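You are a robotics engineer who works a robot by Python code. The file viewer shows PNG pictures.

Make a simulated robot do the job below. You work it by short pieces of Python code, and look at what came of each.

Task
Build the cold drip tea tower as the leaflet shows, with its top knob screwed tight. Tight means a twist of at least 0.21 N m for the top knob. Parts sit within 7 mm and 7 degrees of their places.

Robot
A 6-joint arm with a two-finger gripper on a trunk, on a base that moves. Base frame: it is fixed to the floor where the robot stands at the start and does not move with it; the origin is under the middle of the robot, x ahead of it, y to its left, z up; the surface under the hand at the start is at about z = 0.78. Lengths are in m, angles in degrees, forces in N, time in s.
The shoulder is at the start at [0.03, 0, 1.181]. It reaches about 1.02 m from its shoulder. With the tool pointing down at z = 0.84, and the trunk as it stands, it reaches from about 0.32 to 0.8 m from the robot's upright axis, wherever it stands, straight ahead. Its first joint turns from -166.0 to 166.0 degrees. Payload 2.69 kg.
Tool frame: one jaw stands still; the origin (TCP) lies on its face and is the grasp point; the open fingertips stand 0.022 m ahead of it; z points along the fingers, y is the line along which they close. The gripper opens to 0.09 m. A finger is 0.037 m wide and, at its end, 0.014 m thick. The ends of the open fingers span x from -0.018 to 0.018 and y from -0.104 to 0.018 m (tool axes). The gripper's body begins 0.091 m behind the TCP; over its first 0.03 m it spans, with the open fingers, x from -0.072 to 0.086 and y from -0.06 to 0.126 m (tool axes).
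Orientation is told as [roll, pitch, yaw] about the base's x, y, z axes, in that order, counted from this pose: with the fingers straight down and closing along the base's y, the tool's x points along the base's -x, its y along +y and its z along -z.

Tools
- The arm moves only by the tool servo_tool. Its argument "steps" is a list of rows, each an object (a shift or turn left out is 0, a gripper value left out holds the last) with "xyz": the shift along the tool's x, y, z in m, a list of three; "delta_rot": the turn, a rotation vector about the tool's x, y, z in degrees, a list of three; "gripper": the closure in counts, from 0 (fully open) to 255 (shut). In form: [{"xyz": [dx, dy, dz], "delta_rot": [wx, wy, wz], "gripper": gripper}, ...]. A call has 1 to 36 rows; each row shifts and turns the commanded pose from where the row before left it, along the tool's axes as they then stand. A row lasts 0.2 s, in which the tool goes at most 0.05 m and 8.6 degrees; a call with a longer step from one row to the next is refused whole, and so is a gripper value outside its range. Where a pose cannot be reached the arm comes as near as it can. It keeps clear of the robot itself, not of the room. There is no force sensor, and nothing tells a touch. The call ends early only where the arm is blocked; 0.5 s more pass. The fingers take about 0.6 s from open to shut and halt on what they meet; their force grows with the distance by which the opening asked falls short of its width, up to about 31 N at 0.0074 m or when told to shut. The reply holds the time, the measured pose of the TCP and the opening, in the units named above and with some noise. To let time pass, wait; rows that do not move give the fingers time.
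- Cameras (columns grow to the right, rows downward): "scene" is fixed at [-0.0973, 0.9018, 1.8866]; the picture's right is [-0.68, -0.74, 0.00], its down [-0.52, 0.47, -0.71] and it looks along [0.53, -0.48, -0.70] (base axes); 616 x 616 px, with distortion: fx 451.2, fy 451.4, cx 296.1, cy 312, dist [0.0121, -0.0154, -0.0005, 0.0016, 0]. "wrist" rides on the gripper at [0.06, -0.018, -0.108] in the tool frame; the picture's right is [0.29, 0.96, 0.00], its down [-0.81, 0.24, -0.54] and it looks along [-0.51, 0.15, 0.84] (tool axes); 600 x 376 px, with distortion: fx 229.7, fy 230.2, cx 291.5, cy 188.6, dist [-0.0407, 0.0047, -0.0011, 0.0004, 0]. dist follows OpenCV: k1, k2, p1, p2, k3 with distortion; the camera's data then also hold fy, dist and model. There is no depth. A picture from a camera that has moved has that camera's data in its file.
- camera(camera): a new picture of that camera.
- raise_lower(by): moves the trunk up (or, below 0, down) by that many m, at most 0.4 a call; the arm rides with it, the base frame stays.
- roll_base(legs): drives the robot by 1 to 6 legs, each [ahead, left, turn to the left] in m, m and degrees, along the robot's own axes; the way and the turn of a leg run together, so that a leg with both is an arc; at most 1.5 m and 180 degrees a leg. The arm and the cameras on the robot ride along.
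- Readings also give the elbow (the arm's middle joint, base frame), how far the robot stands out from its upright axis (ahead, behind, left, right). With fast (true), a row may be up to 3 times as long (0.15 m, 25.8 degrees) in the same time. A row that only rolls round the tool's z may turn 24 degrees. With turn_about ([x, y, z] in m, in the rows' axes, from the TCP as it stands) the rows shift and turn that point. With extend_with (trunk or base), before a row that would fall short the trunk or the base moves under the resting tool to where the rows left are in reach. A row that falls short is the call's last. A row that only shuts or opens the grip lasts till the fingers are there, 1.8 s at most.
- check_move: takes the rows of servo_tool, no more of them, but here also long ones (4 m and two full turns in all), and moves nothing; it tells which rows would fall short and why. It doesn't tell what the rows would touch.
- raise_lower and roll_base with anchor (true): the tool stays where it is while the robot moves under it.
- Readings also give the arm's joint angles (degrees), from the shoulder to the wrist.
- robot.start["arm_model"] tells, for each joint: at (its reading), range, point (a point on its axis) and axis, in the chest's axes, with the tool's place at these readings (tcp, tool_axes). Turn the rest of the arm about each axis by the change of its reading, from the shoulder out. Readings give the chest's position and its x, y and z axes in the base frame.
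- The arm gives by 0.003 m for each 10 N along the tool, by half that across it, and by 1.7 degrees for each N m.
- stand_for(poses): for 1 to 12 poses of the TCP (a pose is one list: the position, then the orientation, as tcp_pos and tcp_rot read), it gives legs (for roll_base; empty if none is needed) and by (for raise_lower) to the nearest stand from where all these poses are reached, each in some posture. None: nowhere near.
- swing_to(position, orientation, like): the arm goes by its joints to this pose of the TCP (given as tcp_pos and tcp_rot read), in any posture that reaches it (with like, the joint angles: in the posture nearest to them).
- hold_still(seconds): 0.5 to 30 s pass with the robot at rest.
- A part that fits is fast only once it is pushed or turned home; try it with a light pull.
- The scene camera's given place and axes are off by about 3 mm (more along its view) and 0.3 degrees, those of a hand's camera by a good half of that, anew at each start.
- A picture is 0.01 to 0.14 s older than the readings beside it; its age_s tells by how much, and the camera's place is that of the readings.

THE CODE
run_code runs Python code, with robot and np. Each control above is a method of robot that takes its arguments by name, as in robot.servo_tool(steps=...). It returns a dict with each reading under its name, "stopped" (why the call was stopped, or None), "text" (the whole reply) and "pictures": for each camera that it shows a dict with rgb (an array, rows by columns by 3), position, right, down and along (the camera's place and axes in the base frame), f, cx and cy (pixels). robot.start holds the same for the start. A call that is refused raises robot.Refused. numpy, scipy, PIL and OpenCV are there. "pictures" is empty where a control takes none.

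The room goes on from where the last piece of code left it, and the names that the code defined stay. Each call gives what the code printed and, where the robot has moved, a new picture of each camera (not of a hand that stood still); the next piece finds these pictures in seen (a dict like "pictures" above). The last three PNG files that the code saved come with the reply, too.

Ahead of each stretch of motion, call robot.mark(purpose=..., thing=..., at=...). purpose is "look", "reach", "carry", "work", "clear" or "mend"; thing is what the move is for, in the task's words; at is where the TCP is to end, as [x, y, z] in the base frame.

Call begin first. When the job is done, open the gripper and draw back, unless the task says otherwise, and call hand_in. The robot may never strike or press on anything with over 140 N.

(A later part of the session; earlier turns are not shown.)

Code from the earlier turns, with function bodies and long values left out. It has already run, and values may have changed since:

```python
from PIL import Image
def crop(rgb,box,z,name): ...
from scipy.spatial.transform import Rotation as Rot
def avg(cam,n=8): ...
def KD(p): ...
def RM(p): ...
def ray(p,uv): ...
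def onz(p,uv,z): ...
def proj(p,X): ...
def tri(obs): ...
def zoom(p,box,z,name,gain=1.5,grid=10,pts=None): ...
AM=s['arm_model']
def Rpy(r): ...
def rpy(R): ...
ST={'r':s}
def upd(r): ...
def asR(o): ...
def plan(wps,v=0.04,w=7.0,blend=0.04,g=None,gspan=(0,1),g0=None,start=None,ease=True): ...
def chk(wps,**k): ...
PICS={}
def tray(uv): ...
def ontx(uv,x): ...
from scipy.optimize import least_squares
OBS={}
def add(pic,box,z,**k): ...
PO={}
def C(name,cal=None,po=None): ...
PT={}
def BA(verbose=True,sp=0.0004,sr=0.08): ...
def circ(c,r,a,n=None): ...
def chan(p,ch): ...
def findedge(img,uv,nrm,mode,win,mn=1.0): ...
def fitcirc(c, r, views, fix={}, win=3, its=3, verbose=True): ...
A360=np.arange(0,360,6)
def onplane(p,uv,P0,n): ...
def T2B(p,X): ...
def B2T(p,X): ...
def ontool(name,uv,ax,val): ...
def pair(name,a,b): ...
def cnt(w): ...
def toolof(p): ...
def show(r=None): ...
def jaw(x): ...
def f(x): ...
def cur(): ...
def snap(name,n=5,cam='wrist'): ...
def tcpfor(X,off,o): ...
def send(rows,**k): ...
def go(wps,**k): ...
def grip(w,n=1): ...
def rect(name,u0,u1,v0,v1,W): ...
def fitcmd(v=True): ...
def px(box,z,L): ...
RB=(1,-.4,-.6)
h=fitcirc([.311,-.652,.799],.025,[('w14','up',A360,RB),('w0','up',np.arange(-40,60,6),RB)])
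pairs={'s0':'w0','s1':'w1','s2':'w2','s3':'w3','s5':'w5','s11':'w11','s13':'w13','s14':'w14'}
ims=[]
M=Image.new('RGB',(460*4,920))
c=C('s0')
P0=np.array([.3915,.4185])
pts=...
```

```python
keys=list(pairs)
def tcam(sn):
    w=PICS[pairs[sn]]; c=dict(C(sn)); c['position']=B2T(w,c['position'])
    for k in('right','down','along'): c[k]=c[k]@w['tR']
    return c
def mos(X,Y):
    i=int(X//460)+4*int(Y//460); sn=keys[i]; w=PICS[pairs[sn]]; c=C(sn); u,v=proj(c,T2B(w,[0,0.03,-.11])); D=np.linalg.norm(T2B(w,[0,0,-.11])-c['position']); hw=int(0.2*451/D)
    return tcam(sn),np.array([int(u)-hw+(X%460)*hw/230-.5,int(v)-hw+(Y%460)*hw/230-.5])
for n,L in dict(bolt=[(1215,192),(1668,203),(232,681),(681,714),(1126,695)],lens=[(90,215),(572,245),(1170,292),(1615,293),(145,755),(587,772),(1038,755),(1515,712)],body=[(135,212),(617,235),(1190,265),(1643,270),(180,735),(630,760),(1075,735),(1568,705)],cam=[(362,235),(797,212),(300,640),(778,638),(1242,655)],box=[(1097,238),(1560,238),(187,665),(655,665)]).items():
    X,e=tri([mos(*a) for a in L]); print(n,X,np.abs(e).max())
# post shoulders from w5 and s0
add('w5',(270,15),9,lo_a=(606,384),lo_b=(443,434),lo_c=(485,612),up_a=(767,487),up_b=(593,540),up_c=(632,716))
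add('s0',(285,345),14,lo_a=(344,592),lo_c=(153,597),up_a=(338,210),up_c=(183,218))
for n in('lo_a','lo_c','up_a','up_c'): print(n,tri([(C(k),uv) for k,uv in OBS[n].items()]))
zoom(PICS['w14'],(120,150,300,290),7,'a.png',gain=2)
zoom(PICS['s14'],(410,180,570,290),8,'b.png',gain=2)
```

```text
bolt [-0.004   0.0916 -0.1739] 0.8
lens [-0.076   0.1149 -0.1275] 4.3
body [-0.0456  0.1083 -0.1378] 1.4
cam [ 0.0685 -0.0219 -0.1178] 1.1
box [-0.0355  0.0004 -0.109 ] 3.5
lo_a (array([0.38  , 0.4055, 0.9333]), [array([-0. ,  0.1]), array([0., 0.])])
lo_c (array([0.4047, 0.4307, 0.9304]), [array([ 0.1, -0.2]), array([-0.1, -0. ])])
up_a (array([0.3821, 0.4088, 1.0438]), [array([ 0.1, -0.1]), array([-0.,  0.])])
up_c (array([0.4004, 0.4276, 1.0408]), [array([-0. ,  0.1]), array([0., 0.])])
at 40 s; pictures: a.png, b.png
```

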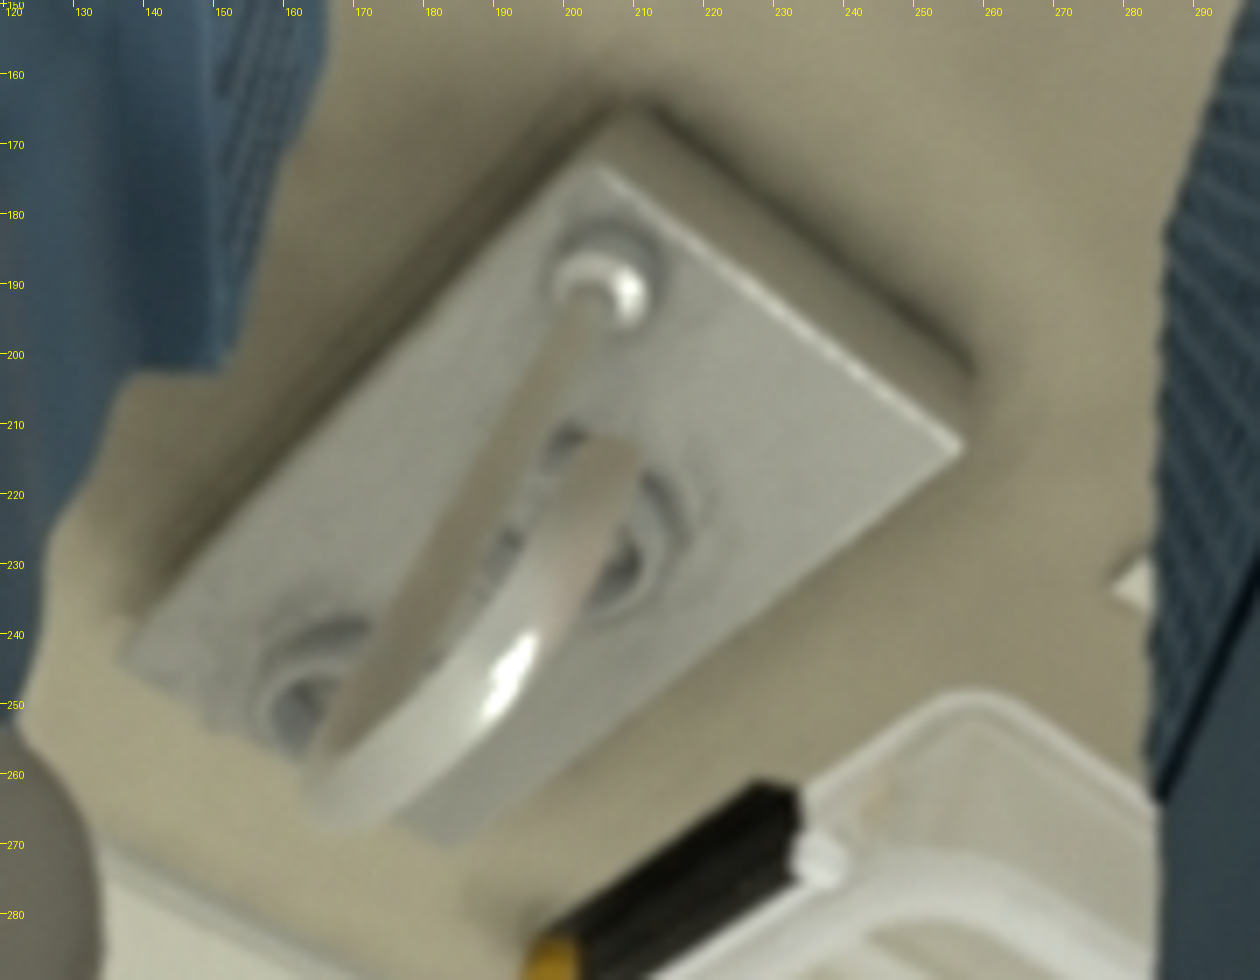

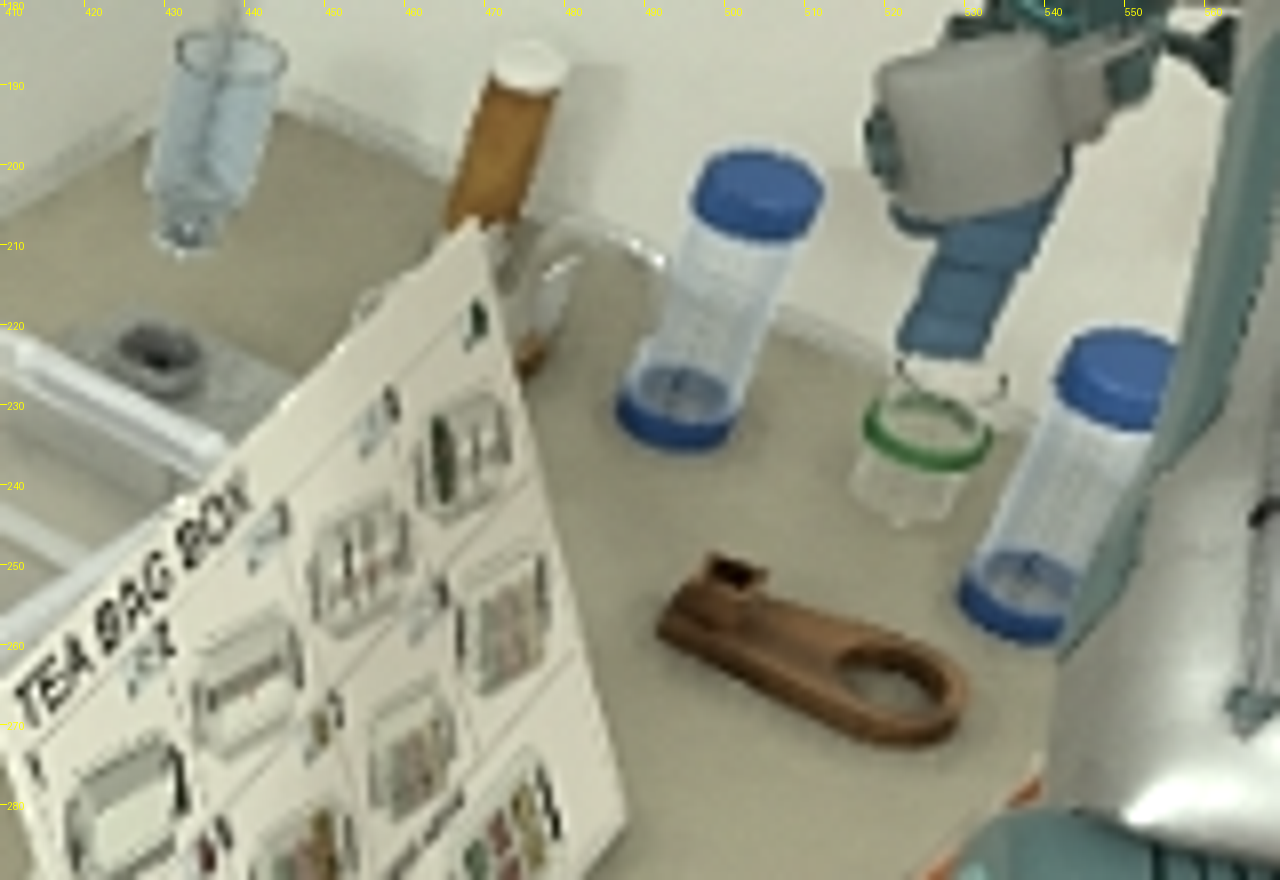

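```python
def lean(udeg,al):
    u=np.array([np.cos(np.radians(udeg)),np.sin(np.radians(udeg)),0]); v=np.cross([0,0,1],u); a=np.radians(al)
    z=-(np.sin(a)*v+np.cos(a)*np.array([0,0,1])); y=-u; return np.array([np.cross(y,z),y,z]).T
def uvec(d): return np.array([np.cos(np.radians(d)),np.sin(np.radians(d)),0])
Rp=lean(7.8,32); Rt=lean(-90,32); print(rpy(Rp),rpy(Rt))
sq=np.array([.3941,-.6458,.8177])
G=sq-uvec(7.8)*.0165; G[2]=.797+.0295
def fk(q):
    p=np.array(AM['tcp']);R=np.array(AM['tool_axes']).T; pts=[np.array(a) for a in AM['point']]; ax=[np.array(a) for a in AM['axis']]
    for i in range(7):
        if i==2: continue
        Q=Rot.from_rotvec(ax[i]/np.linalg.norm(ax[i])*np.radians(q[i]-AM['at'][i])).as_matrix(); o=pts[i].copy()
        p=o+Q@(p-o);R=Q@R
        for j in range(i+1,7): pts[j]=o+Q@(pts[j]-o); ax[j]=Q@ax[j]
    return p,R,pts
LIM=np.array(AM['range'])
def ik(P,R,q0=None,chest=None,head=None):
    r=ST['r']; ch=np.array(r['chest position'] if chest is None else chest); A=np.array(r['chest axes']).T if head is None else Rot.from_euler('z',head,degrees=True).as_matrix()
    Pl=A.T@(np.array(P)-ch); Rl=A.T@asR(R); q0=np.array(r['joint angles'] if q0 is None else q0,float); I=[0,1,3,4,5,6]
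    def f(x):
        q=np.zeros(7);q[I]=x;p,Rq,_=fk(q); return np.r_[(p-Pl)*5,Rot.from_matrix(Rq@Rl.T).as_rotvec()]
    S=least_squares(f,q0[I]); q=np.zeros(7);q[I]=S.x
    ok=np.abs(S.fun).max()<2e-3 and np.all(q>=LIM[:,0]-1e-6) and np.all(q<=LIM[:,1]+1e-6)
    return q.round(1),ok,[ch+A@x for x in fk(q)[2]]
q,ok,pts=ik(G,Rp,[60,60,0,60,0,40,-150]); print(q,ok,pts[3],pts[5])
for z in(1.13,.977):
    for cz in(1.181,1.28): 
        q,ok,pts=ik([.3915,.433,z],Rt,[-40,40,0,70,0,90,40],chest=[0,0,cz]); print(z,cz,q,ok,pts[3],pts[5])
wp=[(G+[0,0.005,.10],Rp),(G+[0,0,.045],Rp)]
chk(wp,w=8)
```

```text
[ 0.  32.  97.8] [-0. 32.  0.]
[ 57.7  64.    0.   83.4 -77.4  13.1 -81.8] True [ 0.2351 -0.3249  1.3228] [ 0.3607 -0.5231  1.0283]
1.13 1.181 [-41.4  41.6   0.   74.3  20.4  89.3  36.6] True [0.252  0.1986 1.4592] [0.5177 0.433  1.3318]
1.13 1.28 [-41.4  48.1   0.   78.4  20.8  79.4  32.8] True [0.2742 0.2182 1.5224] [0.5177 0.433  1.3318]
0.977 1.181 [-41.4  52.6   0.   78.9  21.2  74.7  31. ] True [0.2877 0.23   1.3971] [0.5177 0.433  1.1788]
0.977 1.28 [-41.4  62.2   0.   76.8  22.1  67.7  28. ] True [0.311  0.2506 1.4352] [0.5177 0.433  1.1788]
13 every row is in reach
at 40 s; pictures: scene, wrist
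```

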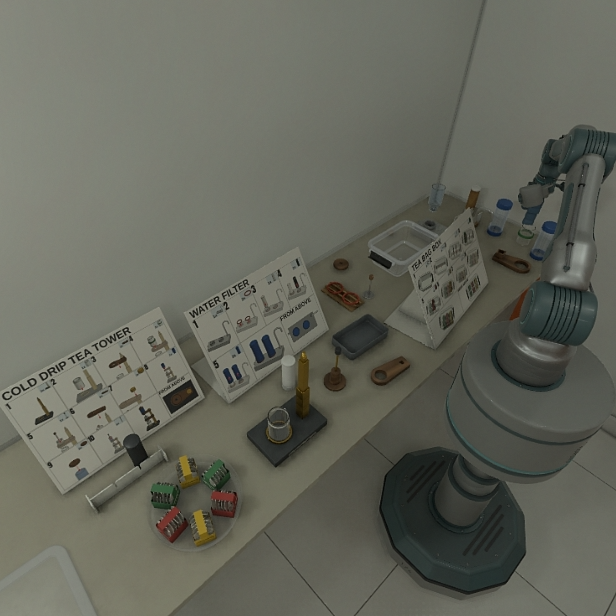

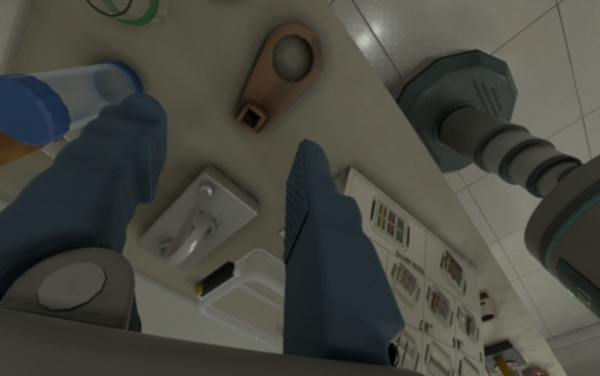

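```python
def st(): return cur()[0],fitcmd(False)[1]
robot.mark(purpose='reach',thing='lower shelf',at=G.tolist())
go(wp,w=8,g=cnt(.043),start=st())
snap('w15'); snap('s15',4,'scene')
zoom(PICS['w15'],(180,90,480,290),4.5,'a.png',gain=2.2,grid=10,pts=proj(C('w15'),np.array([PT[k] for k in('q1','q2','q3','q4')])))
zoom(PICS['s15'],(440,150,600,300),6,'b.png',gain=1.8)
```

```text
t 44.0 pos [ 0.3781 -0.6465  0.8711] rot [ 0.01 31.88 97.92] | read [0.3781, -0.6466, 0.8703] [0.0, 31.9, 97.8] w 0.0428 q [57.7, 58.5, 0.0, 86.4, -67.5, 13.6, -91.9] stop None
at 44 s; pictures: scene, wrist, a.png, b.png
```

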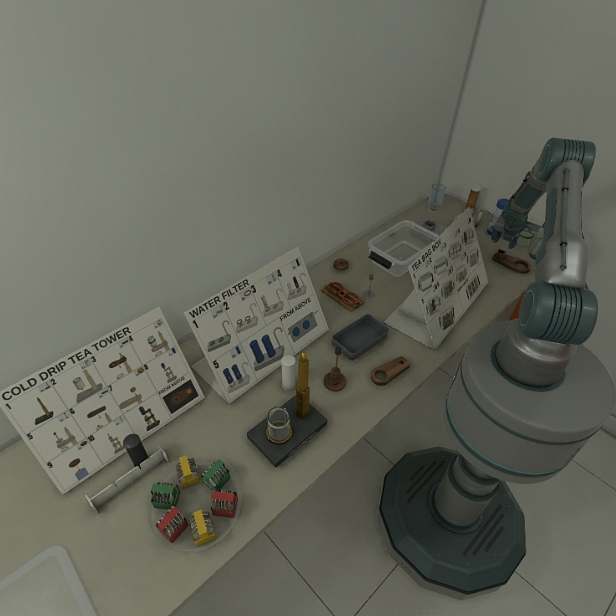

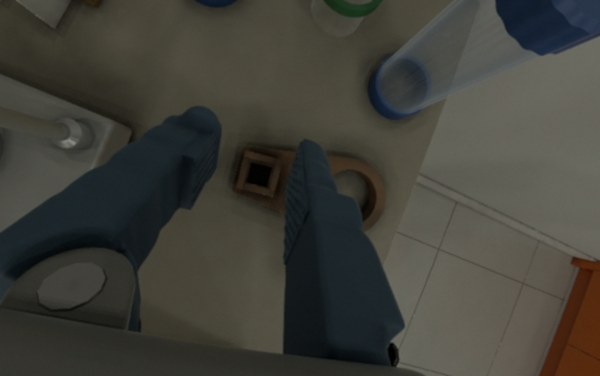

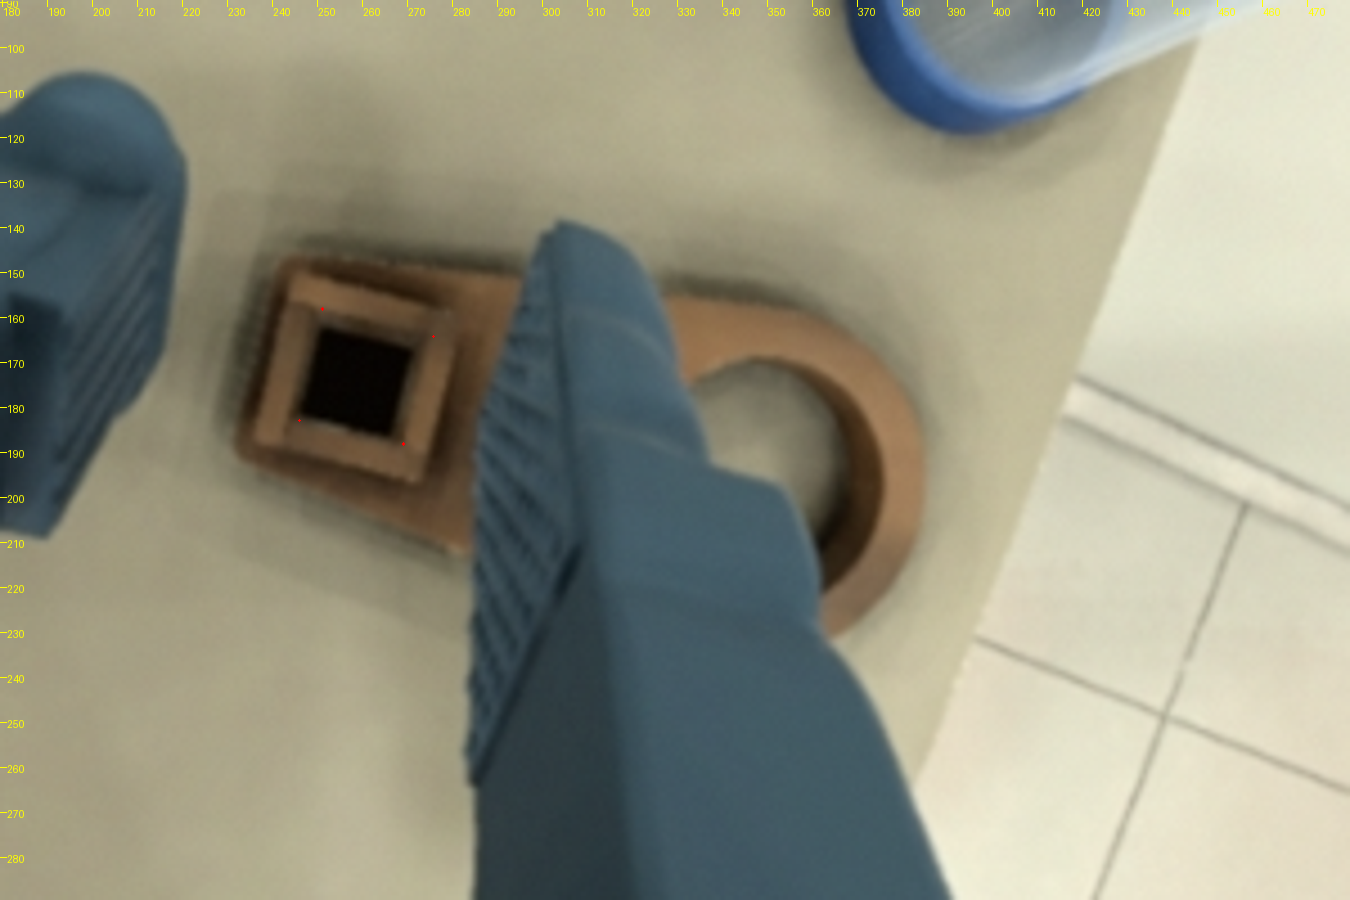

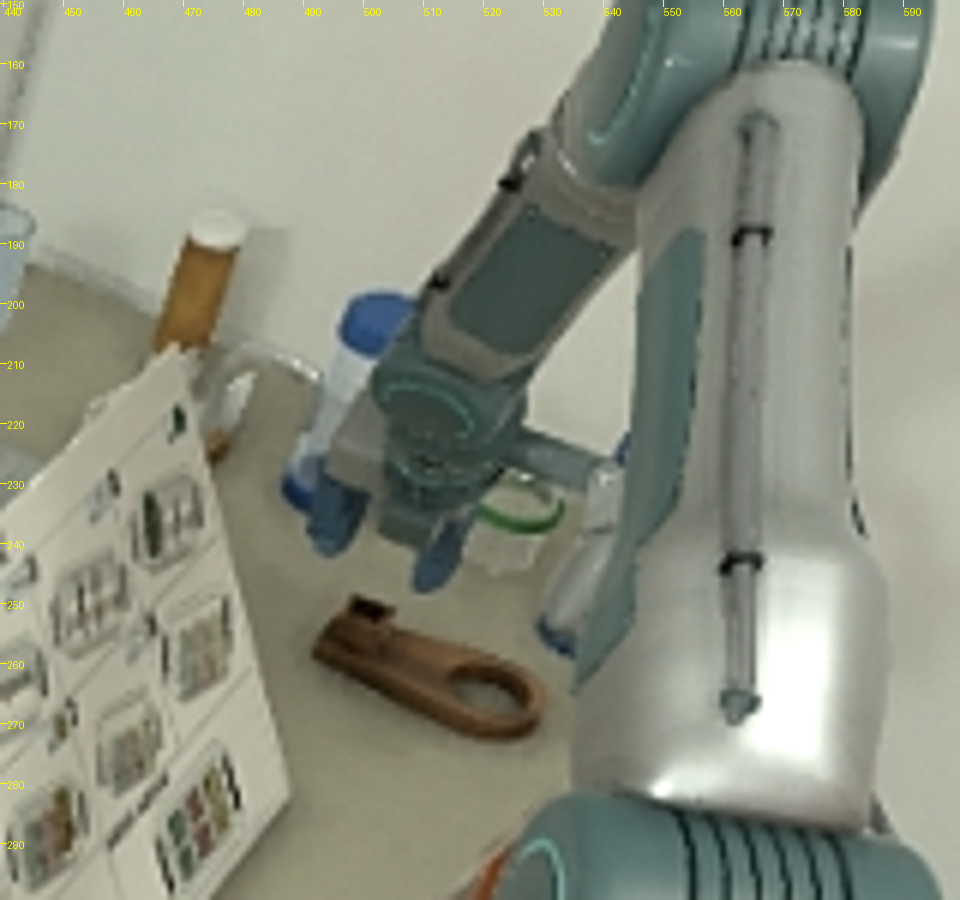

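```python
add('w15',(180,90),4.5,q4=(310,302),q1=(429,329),q2=(404,451),q3=(283,425),sq2=(356.5,377))
BA(verbose=['q1','q2','q3','q4','sq2'],sp=0.0009,sr=0.12)
def sqpts(c,h,a,t,sides=(0,1,2,3),R=None):
    P=[];N=[]
    for k in sides:
        n=uvec(a+90*k); tg=uvec(a+90*k+90)
        if R is not None: n=R@n;tg=R@tg
        for x in t: P.append(np.array(c)+h*n+h*x*tg); N.append(n)
    return np.array(P),np.array(N)
def fitsq(c,h,a,views,fix={},win=2.5,its=3,R=None,verbose=True,mn=1.0):
    x=np.r_[c,h,a/1000.]; keys='xyzha'
    for k,v in fix.items(): x[keys.index(k)]=v/(1000 if k=='a' else 1)
    fr=[i for i,k in enumerate(keys) if k not in fix]; t=np.linspace(-.7,.7,9)
    for it in range(its):
        E=[]
        for name,mode,sides,ch in views:
            p=C(name) if isinstance(name,str) else name; P,N=sqpts(x[:3],x[3],x[4]*1000,t,sides,R); uv=proj(p,P)
            tg=proj(p,sqpts(x[:3],x[3],x[4]*1000,t+.01,sides,R)[0])-uv; n=np.c_[tg[:,1],-tg[:,0]]; n/=np.linalg.norm(n,axis=1)[:,None]; n*=np.sign(np.sum(n*(proj(p,P+N*.001)-uv),1))[:,None]
            e,ok=findedge(chan(p,ch),uv,n,mode,win if it==0 else max(1.2,win/2),mn); E.append((p,sides,ok,e,n))
        def f(y):
            xx=x.copy(); xx[fr]=y
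            return np.concatenate([np.sum((proj(p,sqpts(xx[:3],xx[3],xx[4]*1000,t,sd,R)[0])-e)*n,1)[ok] for p,sd,ok,e,n in E])
        S=least_squares(f,x[fr],x_scale=1e-3,loss='soft_l1',f_scale=.3); x[fr]=S.x
    x[4]*=1000
    if verbose: print('square',x,'rms %.2f'%np.sqrt(np.mean(S.fun**2)),'n',[int(e[2].sum()) for e in E])
    return x
AS=(0,1,2,3)
so=fitsq(PT['sq2'],.0145,7.8,[('w15','down',AS,None)],fix={'z':PT['sq2'][2]})
sb=fitsq(np.r_[PT['sq2'][:2],.781],.0097,7.8,[('w15','up',AS,None)],fix={'z':.781})
h=fitcirc([.311,-.657,.797],.0255,[('w14','up',A360,RB),('w15','up',np.arange(150,270,6),RB)])
print('pad',pair('w15',(299.5,141),(286,184)),pair('w15',(306,212),(283.5,265)))
print('sleeve in tool',B2T(C('w15'),so[:3]),PICS['w15']['tp'],PICS['w15']['best'][0],PO['w15'][:3])
zoom(PICS['w15'],(220,135,300,215),12,'a.png',gain=2.8,grid=10,pts=proj(C('w15'),np.r_[sqpts(so[:3],so[3],so[4],np.linspace(-1,1,7))[0],sqpts(sb[:3],sb[3],sb[4],np.linspace(-1,1,7))[0]]))
```

```text
wrist [ 1.  -0.6 -1.8] [ 0.47  0.04 -0.04] sd [0.9 1.2 1.6] [0.13 0.1  0.08]
scene [0.3 2.6 3. ] [ 0.22 -0.45 -0.06] sd [2.6 3.3 3. ] [0.14 0.11 0.12]
sq2 [ 0.3948 -0.6447  0.8194] {'s0': [-0.4, -0.0], 'w0': [-0.0, 0.0], 'w14': [0.0, 0.1], 'w15': [0.1, -0.0]}
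q1 [ 0.3867 -0.6566  0.8188] {'w14': [-0.2, -0.8], 'w0': [-0.3, 0.1], 'w15': [-0.3, 0.4]}
q2 [ 0.3833 -0.6361  0.8207] {'w14': [0.9, -0.1], 'w0': [-0.3, -0.6], 'w15': [-0.7, -0.3]}
q3 [ 0.4027 -0.633   0.8202] {'w14': [0.2, 0.8], 'w0': [0.2, 0.5], 'w15': [0.7, -0.3]}
q4 [ 0.4066 -0.6534  0.8178] {'w14': [-0.8, 0.3], 'w0': [0.2, -0.1], 'w15': [0.2, 0.2]}
w0 [-0.2  0.5  2. ] [-0.04 -0.05  0.  ]
w1 [ 0.  -0.2 -0.5] [0.08 0.   0.07]
w11 [ 0.  -1.2 -0.6] [-0.04 -0.01  0.01]
w13 [-0.3  0.5  0.2] [ 0.05  0.03 -0.06]
w14 [0.3 0.4 0.3] [ 0.01 -0.03 -0.1 ]
w15 [-0.3 -0.2 -0.7] [-0.    0.01 -0.01]
w2 [ 0.3  0.2 -0. ] [-0.01  0.   -0.03]
w3 [-0.4  0.1  0.2] [ 0.06 -0.03 -0.01]
w4 [ 0.8 -0.2 -1.1] [-0.02 -0.05  0.06]
w5 [-0.3 -0.   0.7] [0.01 0.03 0.03]
square [ 0.3945 -0.6447  0.8194  0.0147  8.1396] rms 0.13 n [36]
square [ 0.3946 -0.6449  0.781   0.0097  8.0331] rms 0.15 n [35]
circle [ 0.3107 -0.6564  0.7985  0.0254] rms 0.22 n [60, 20]
pad (array([0.0153, 0.0017, 0.0197]), array([ 0.4,  0.1, -0.4, -0.1])) (array([ 0.0147,  0.002 , -0.0455]), array([ 0.,  0., -0., -0.]))
sleeve in tool [-0.0272 -0.0165  0.0449] [ 0.3781 -0.6464  0.8719] [ 0.3781 -0.6465  0.8711] [-0.0003 -0.0002 -0.0007]
at 44 s; pictures: a.png
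```

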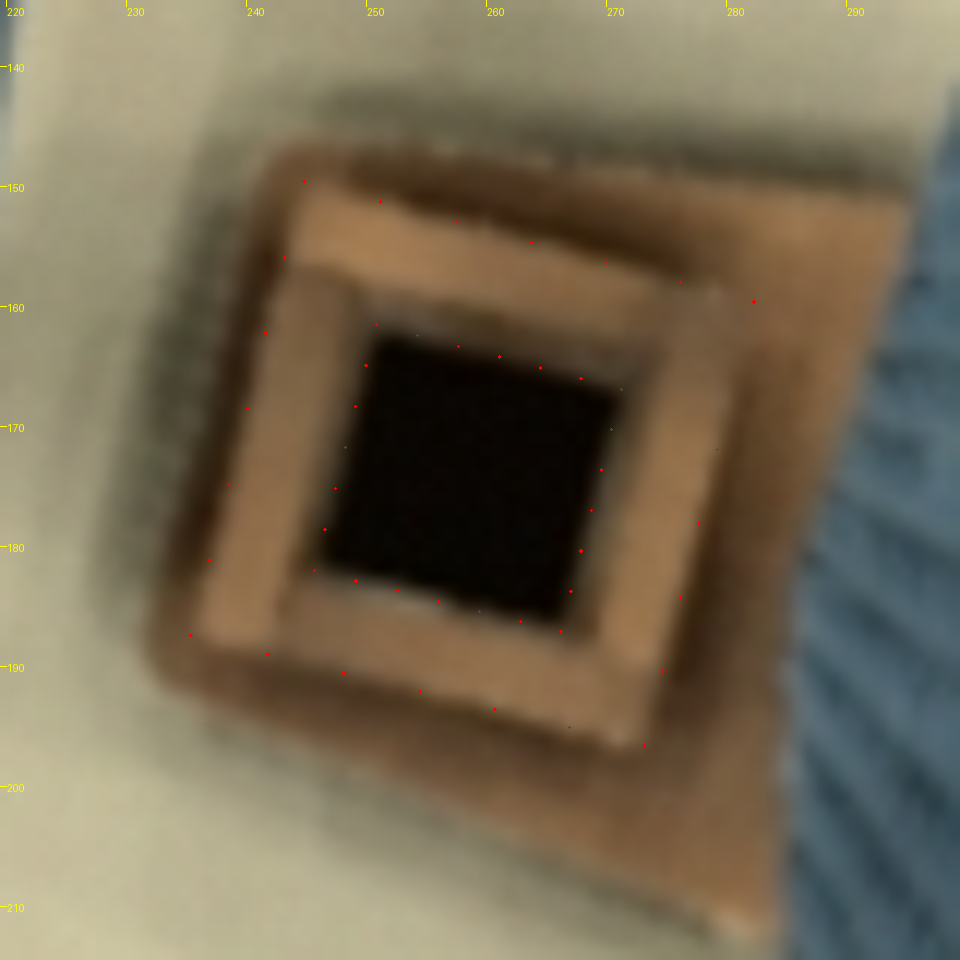

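```python
G=so[:3]-uvec(8)*.0149; G[2]=.8283
go([(G+[0,0,.02],lean(8,32)),(G,lean(8,32))],v=0.016,blend=.005)
snap('w16',3)
c=C('w16'); x=fitsq(so[:3],so[3],so[4],[('w16','down',AS,None)],fix={'h':so[3]}); print(B2T(c,x[:3]))
zoom(PICS['w16'],(180,100,340,240),7,'a.png',gain=2.6,grid=10,pts=proj(c,sqpts(x[:3],x[3],x[4],np.linspace(-1,1,7))[0]))
```

```text
t 45.4 pos [ 0.379  -0.6445  0.8289] rot [ 0.09 31.86 97.89] | read [0.3798, -0.6448, 0.8288] [0.1, 31.9, 97.8] w 0.0428 q [57.5, 63.3, 0.0, 84.4, -78.9, 12.9, -80.1] stop None
square [ 0.3936 -0.6443  0.8194  0.0147  8.0102] rms 0.30 n [34]
[-0.0032 -0.0152  0.0093]
at 45 s; pictures: scene, wrist, a.png
```

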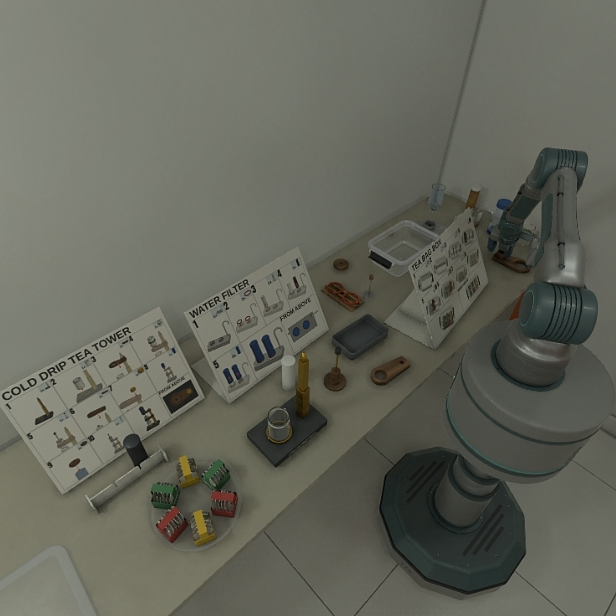

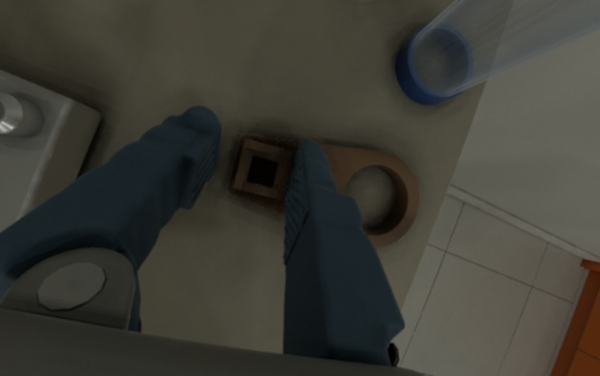

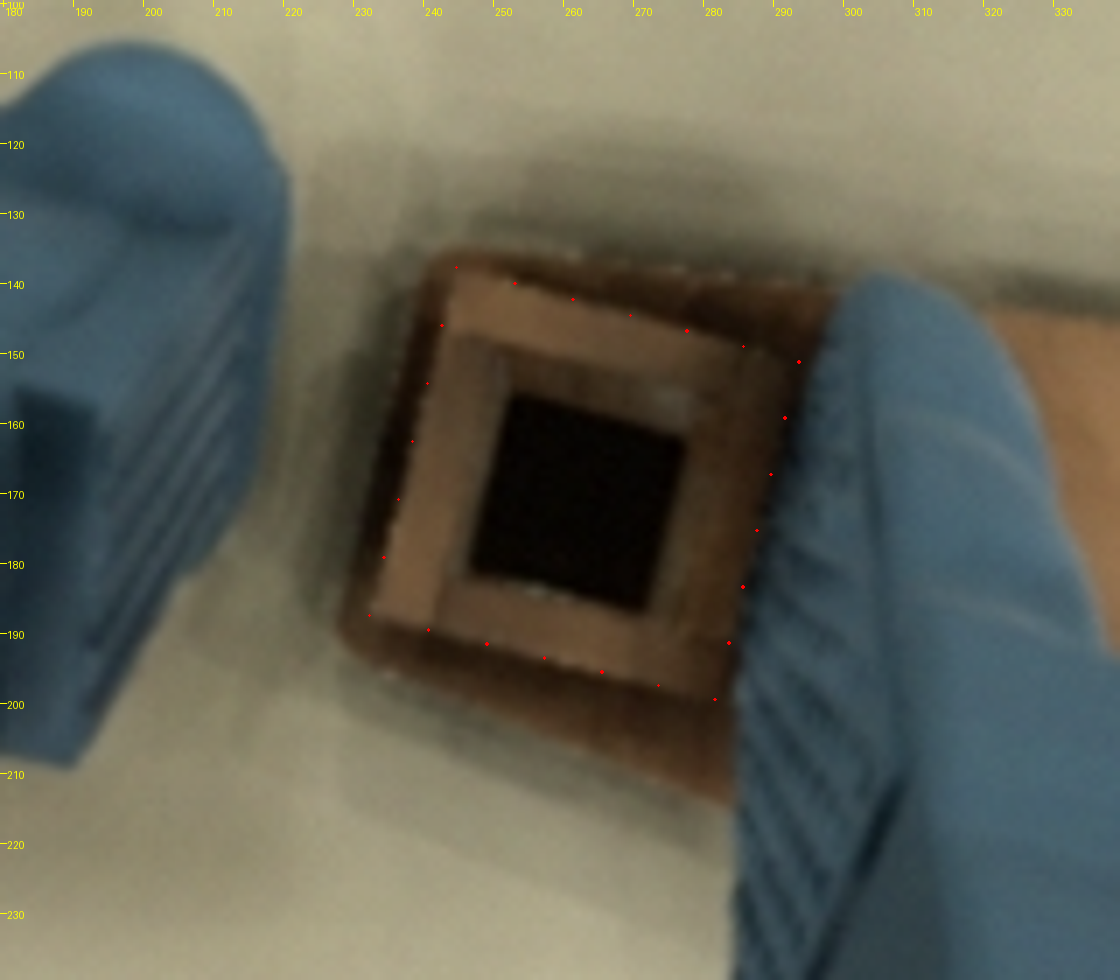

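```python
grip(0)
snap('w17',3)
robot.mark(purpose='carry',thing='lower shelf',at=[0.3915,0.433,0.978])
p,R=cur(); go([(p+[0,0,.05],R)],v=0.018)
snap('w18',5)
for n in('w17','w18'):
    c=C(n); x=fitsq(T2B(c,[-.0032,-.0132,.0093]),so[3],so[4],[(n,'down',(0,1,3),None)],fix={'h':so[3]}); print(B2T(c,x[:3]))
    hh=fitcirc(x[:3]-uvec(8)*.085-[0,0,.021],.0254,[(n,'up',np.arange(140,290,6),RB)],fix={'r':.0254}); print(B2T(c,hh[:3]),hh[:3]-x[:3])
a=zoom(PICS['w17'],(200,100,440,260),5,'a.png',gain=2.6); b=zoom(PICS['w18'],(200,100,440,260),5,'b.png',gain=2.6)
```

```text
t 46.5 pos [ 0.3785 -0.6449  0.8281] rot [ 0.09 31.79 97.8 ] | read [0.3787, -0.645, 0.8278] [0.1, 31.8, 97.8] w 0.0283 q [57.5, 63.3, 0.0, 84.3, -78.2, 13.0, -80.9] stop None
t 47.9 pos [ 0.3787 -0.6445  0.8777] rot [ 0.06 31.74 97.9 ] | read [0.3785, -0.6445, 0.8771] [0.1, 31.8, 97.8] w 0.0283 q [57.5, 57.7, 0.0, 86.8, -65.6, 13.9, -93.8] stop None
square [ 0.3915 -0.6451  0.8204  0.0147  7.57  ] rms 0.10 n [19]
[-0.0026 -0.0129  0.0078]
circle [ 0.3097 -0.6566  0.8001  0.0254] rms 0.24 n [25]
[-0.013   0.0696  0.0254] [-0.0818 -0.0115 -0.0203]
square [ 0.391  -0.6446  0.8703  0.0147  7.9778] rms 0.16 n [21]
[-0.0026 -0.012   0.0078]
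circle [ 0.308  -0.6567  0.8474  0.0254] rms 0.43 n [20]
[-0.0143  0.0718  0.0275] [-0.0829 -0.012  -0.0229]
at 48 s; pictures: scene, wrist, a.png, b.png
```

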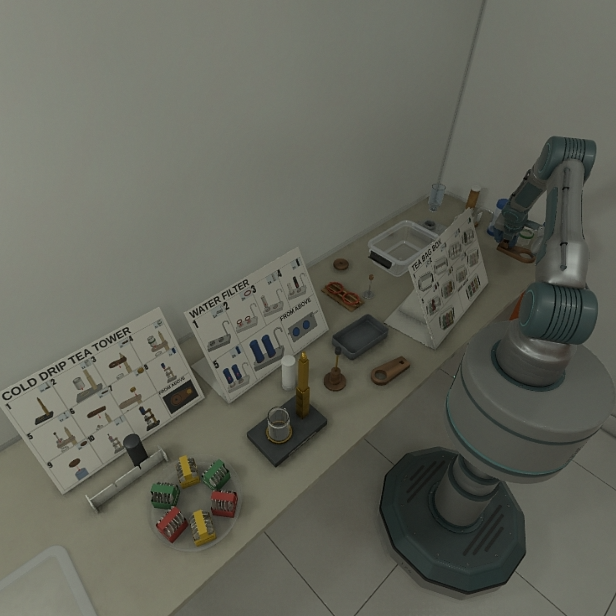

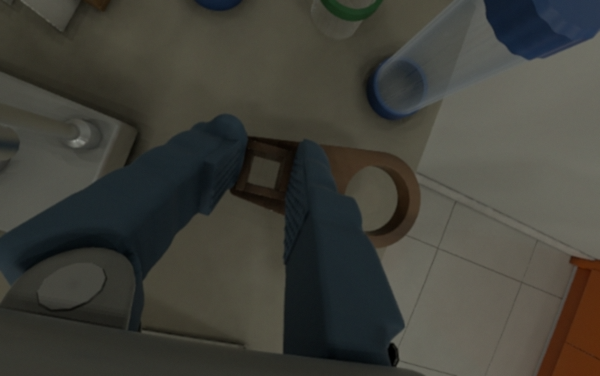

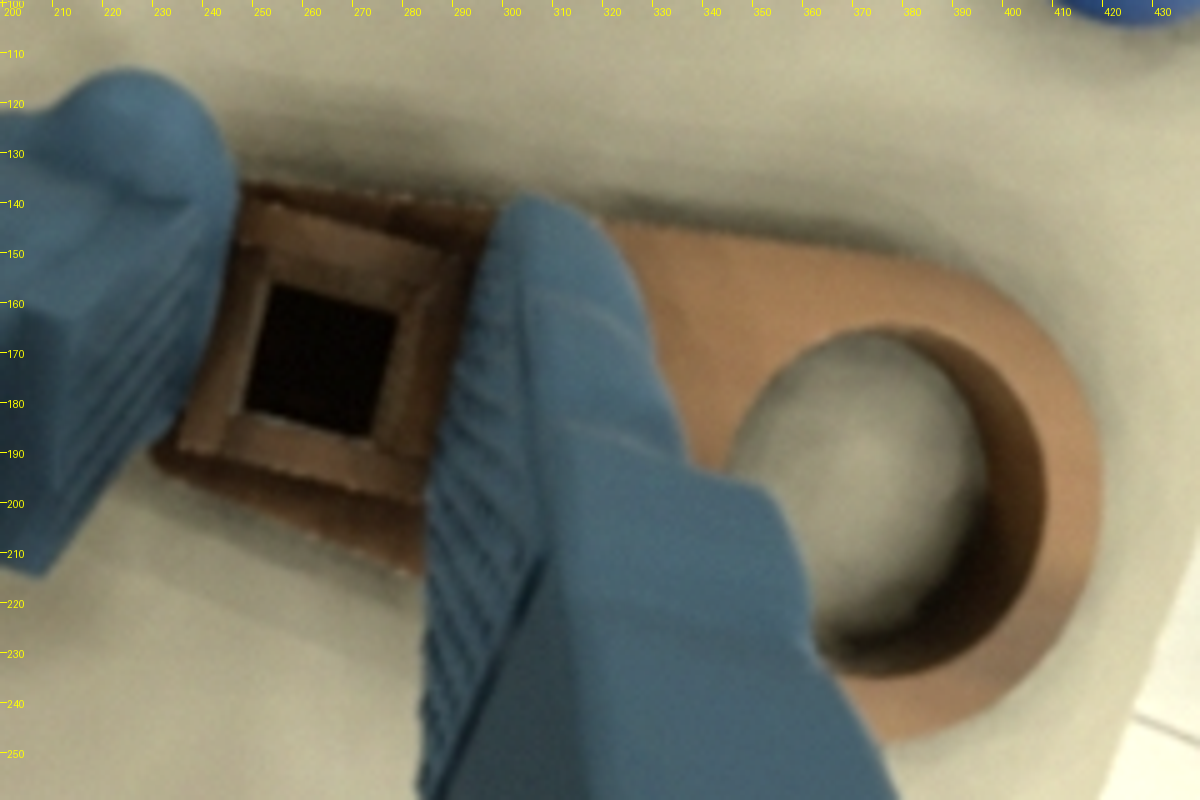

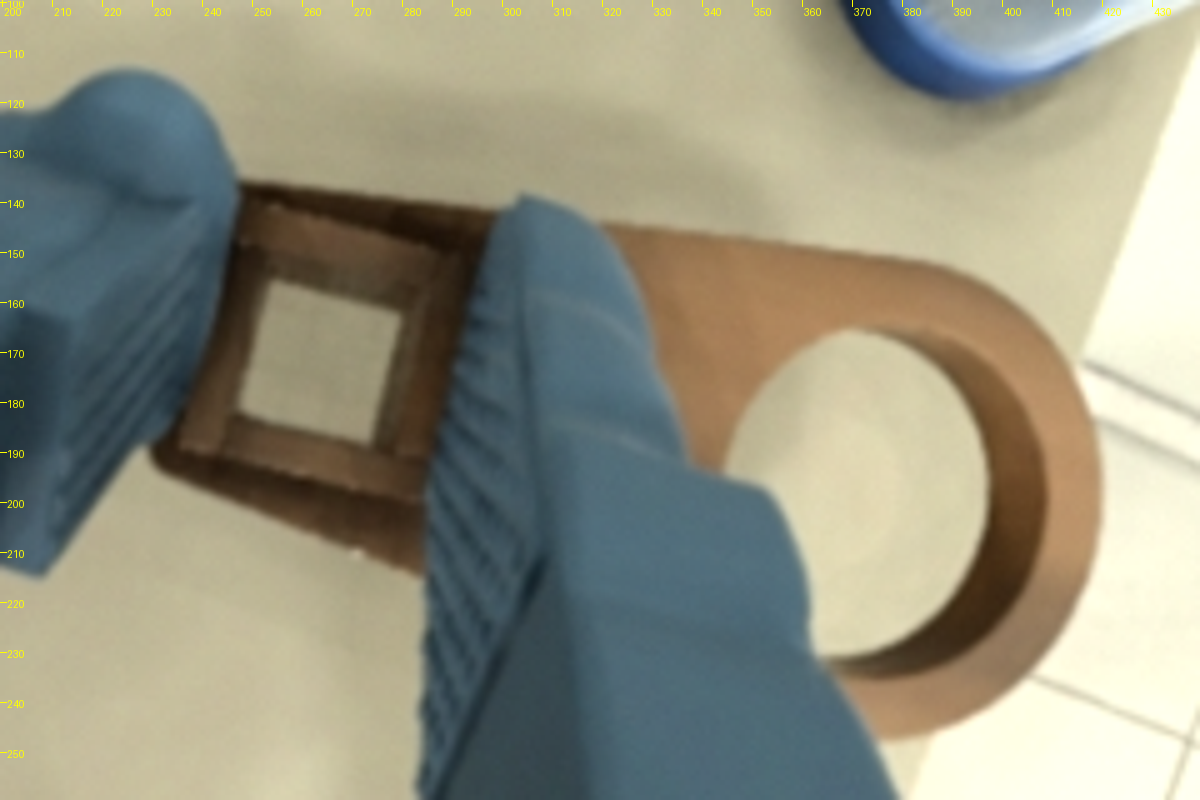

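```python
c=C('w18')
hb=fitsq(T2B(c,[-.0026,-.0129,.0078])-[0,0,.038],.0098,7.8,[('w18','down',AS,None)],fix={'z':c['tp'][2]-.0465}); HB=B2T(c,hb[:3]); print(HB)
RS=PICS['w17']['best'][1]; AS17=7.75   # tool axes while the shelf lay flat, shelf heading then
def shelfR(u): return Rot.from_euler('z',u-AS17,degrees=True).as_matrix()@RS
POST=np.array([.3914,.4183])
Rt=shelfR(-90.2); hov=np.r_[POST,1.087]-Rt@HB; print(hov)
wp=[([0.375,-0.63,1.02],shelfR(5)),([0.39,-0.52,1.15],shelfR(-5)),([0.50,-0.05,1.18],shelfR(-45)),([0.43,0.33,1.17],shelfR(-82)),(hov+[0,0,.02],Rt),(hov,Rt)]
rows,poses=plan(wp,v=.046,blend=.05); q=None
for P,R in poses[::3]:
    q,ok,pts=ik(P,R,q); print(P,q,ok)
chk(wp,v=.046,blend=.05)
```

```text
square [ 0.3929 -0.6444  0.8318  0.0101  8.2257] rms 0.09 n [36]
[-0.0228 -0.014   0.0406]
[0.3935 0.4322 1.1335]
[ 0.3781 -0.6424  0.8976] [ 57.4  55.7   0.   87.5 -60.5  15.  -98.7] True
[ 0.3766 -0.6218  1.0182] [  55.8   42.3    0.    91.9  -42.3   23.  -114.2] True
[ 0.3871 -0.5424  1.1216] [  48.9   28.5    0.    98.5  -39.3   35.5 -107. ] True
[ 0.4123 -0.4248  1.1561] [ 36.3  20.8   0.  104.9 -40.6  48.3 -87.1] True
[ 0.4427 -0.2949  1.1644] [ 21.1  18.8   0.  106.6 -36.7  62.  -67.1] True
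[ 0.4731 -0.1651  1.1727] [  6.7  21.    0.  102.  -28.6  75.5 -49.7] True
[ 0.4942 -0.035   1.179 ] [ -5.5  25.5   0.   93.7 -19.   87.  -32.5] True
[0.473  0.0963 1.1761] [-16.4  27.9   0.   90.4  -7.5  92.7 -12.6] True
[0.4488 0.2277 1.1727] [-26.5  31.7   0.   84.6   4.5  95.2   7.7] True
[0.4197 0.3573 1.1652] [-35.9  36.9   0.   76.9  15.3  94.3  27.4] True
[0.3935 0.4322 1.1335] [-41.6  41.2   0.   74.1  20.5  89.5  37.1] True
31 every row is in reach
at 48 s; pictures: scene, wrist
```

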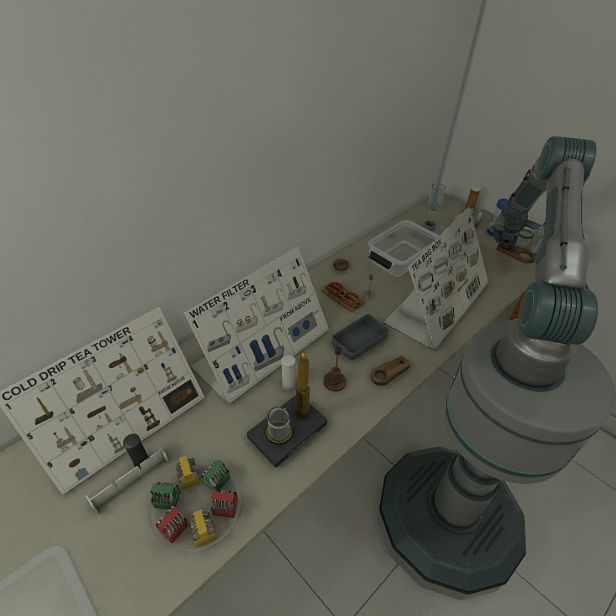

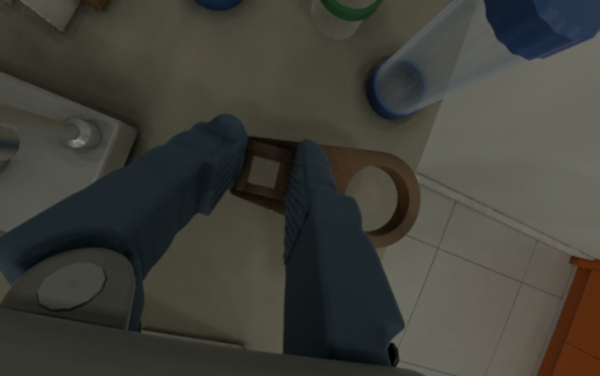

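```python
go(wp,v=.046,blend=.05,start=st())
snap('w19',8); snap('s19',6,'scene')
c=C('w19')
pts=np.r_[sqpts(np.r_[POST,1.042],.0092,0,np.linspace(-1,1,5))[0],circ(np.r_[POST,1.072],.004,np.arange(0,360,45))]
zoom(PICS['w19'],(230,135,300,205),14,'a.png',gain=2,pts=proj(c,pts))
zoom(PICS['s19'],(250,290,350,400),8,'b.png',gain=1.8)
print(fitcmd(6))
```

```text
t 55.3 pos [0.3927 0.4302 1.132 ] rot [ 0.07 31.6   0.03] | read [0.3929, 0.4308, 1.1311] [0.1, 31.6, 0.0] w 0.0283 q [-41.4, 40.1, 0.0, 76.0, 20.4, 88.7, 36.3] stop None
[ 0.  -3.   0.6] [ 0.12 -0.16  0.05]
[ 0.4 -1.5  0.2] [ 0.1  -0.    0.15]
[-0.3  0.8  0.8] [ 0.22  0.1  -0.01]
[-0.8  0.4  0. ] [ 0.29  0.11 -0.09]
[-0.6  0.6 -0.4] [0.35 0.09 0.02]
[-1.1 -1.4 -1.7] [-0.01 -0.17  0.19]
(array([0.3938, 0.4316, 1.1337]), array([[-0.8502,  0.0033, -0.5264],
       [ 0.0022,  1.    ,  0.0028],
       [ 0.5264,  0.0012, -0.8502]]))
at 55 s; pictures: scene, wrist, a.png, b.png
```

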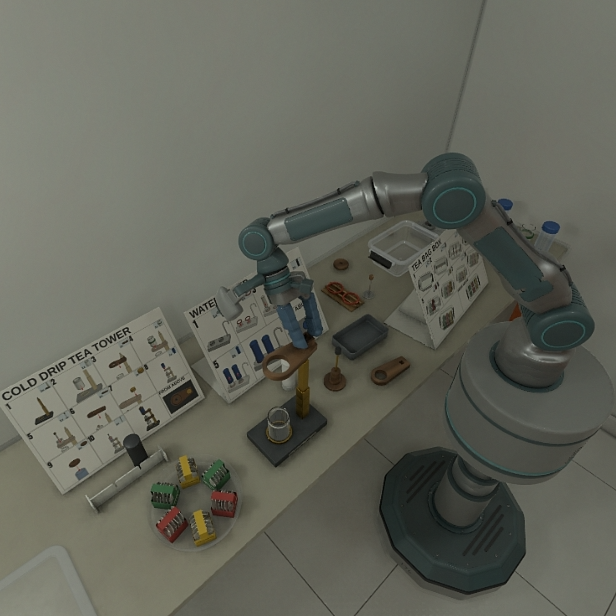

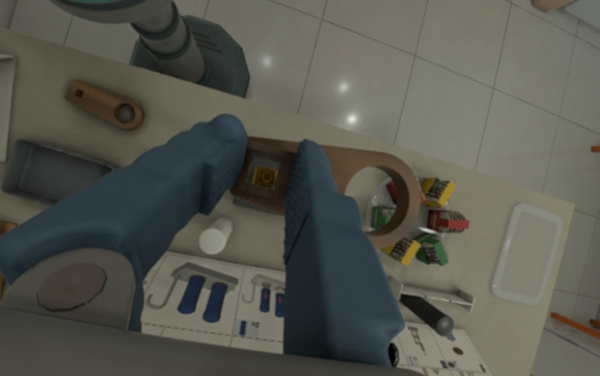

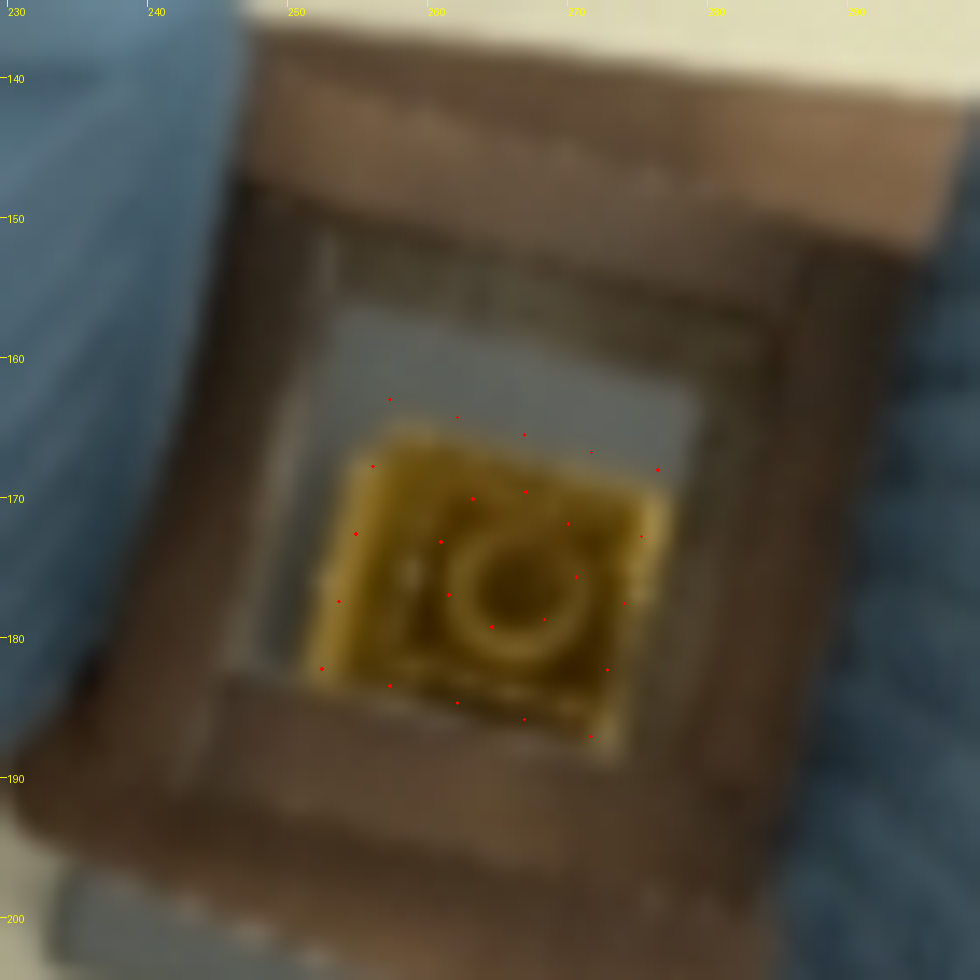

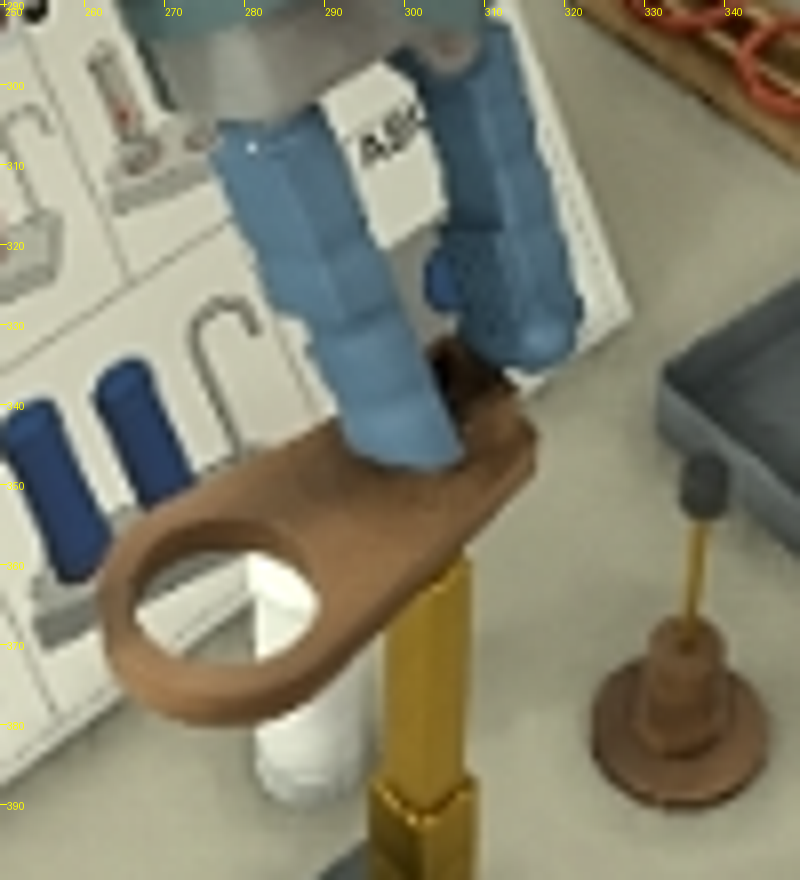

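```python
YB=(.5,.5,-1)
def postfit(n,sides,guess=None):
    c=C(n); g=POST if guess is None else guess
    x=fitsq(np.r_[g,1.042],.0095,0,[(n,'down',sides,YB)],fix={'z':1.042},win=2.5)
    hole=T2B(c,HB); print('hole bottom',hole,'post-hole',(x[:2]-hole[:2])*1e3); return x,hole
x,hole=postfit('w19',(1,2,3),POST+[.0015,0])
sd=fitcirc(np.r_[POST+[.0015,0],1.072],.003,[('w19','bright',A360,None)],fix={'z':1.072},win=2); print('stud-hole',(sd[:2]-hole[:2])*1e3)
hb=fitsq(hole,.0101,0,[('w19','up',(1,2,3),(1,0,-1))],fix={'z':hole[2],'h':.0101}); print(B2T(C('w19'),hb[:3]),HB)
```

```text
square [0.3943 0.4185 1.042  0.0107 0.5419] rms 0.11 n [27]
hole bottom [0.3905 0.4157 1.0864] post-hole [3.7615 2.7915]
circle [0.393  0.4193 1.072  0.0032] rms 0.09 n [60]
stud-hole [2.4987 3.5403]
square [0.3909 0.4159 1.0864 0.0101 0.148 ] rms 0.15 n [19]
[-0.0231 -0.0138  0.0404] [-0.0228 -0.014   0.0406]
at 55 s; pictures: none, as the robot has not moved
```

```python
def rel(dps,drot=None,**k):
    p,R=cur(); R2=R if drot is None else Rot.from_rotvec(drot,degrees=True).as_matrix()@R
    return go([(p+np.array(d),R2) for d in dps],start=(p,R),**k)
rel([[.0022,.0032,-.010],[.0022,.0032,-.039]],v=.012,blend=.004)
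snap('w20',8); c=C('w20'); hole=T2B(c,HB); print(hole)
sd=fitcirc(np.r_[hole[:2],1.072],.0032,[('w20','bright',A360,None)],fix={'z':1.072},win=2); print('stud-hole',(sd[:2]-hole[:2])*1e3)
pts=np.r_[sqpts(hole,.010,0,np.linspace(-1,1,5))[0],circ(sd[:3],sd[3],np.arange(0,360,45))]
zoom(PICS['w20'],(230,135,300,205),14,'a.png',gain=2.4,pts=proj(c,pts))
```

```text
t 56.7 pos [0.3939 0.4338 1.0935] rot [ 0.07 31.66  0.08] | read [0.394, 0.4341, 1.0933] [0.1, 31.7, 0.1] w 0.0283 q [-41.5, 43.0, 0.0, 76.8, 20.5, 85.2, 35.2] stop None
[0.3919 0.4195 1.0472]
circle [0.3922 0.4203 1.072  0.0038] rms 0.54 n [29]
stud-hole [0.305  0.7099]
at 57 s; pictures: scene, wrist, a.png
```

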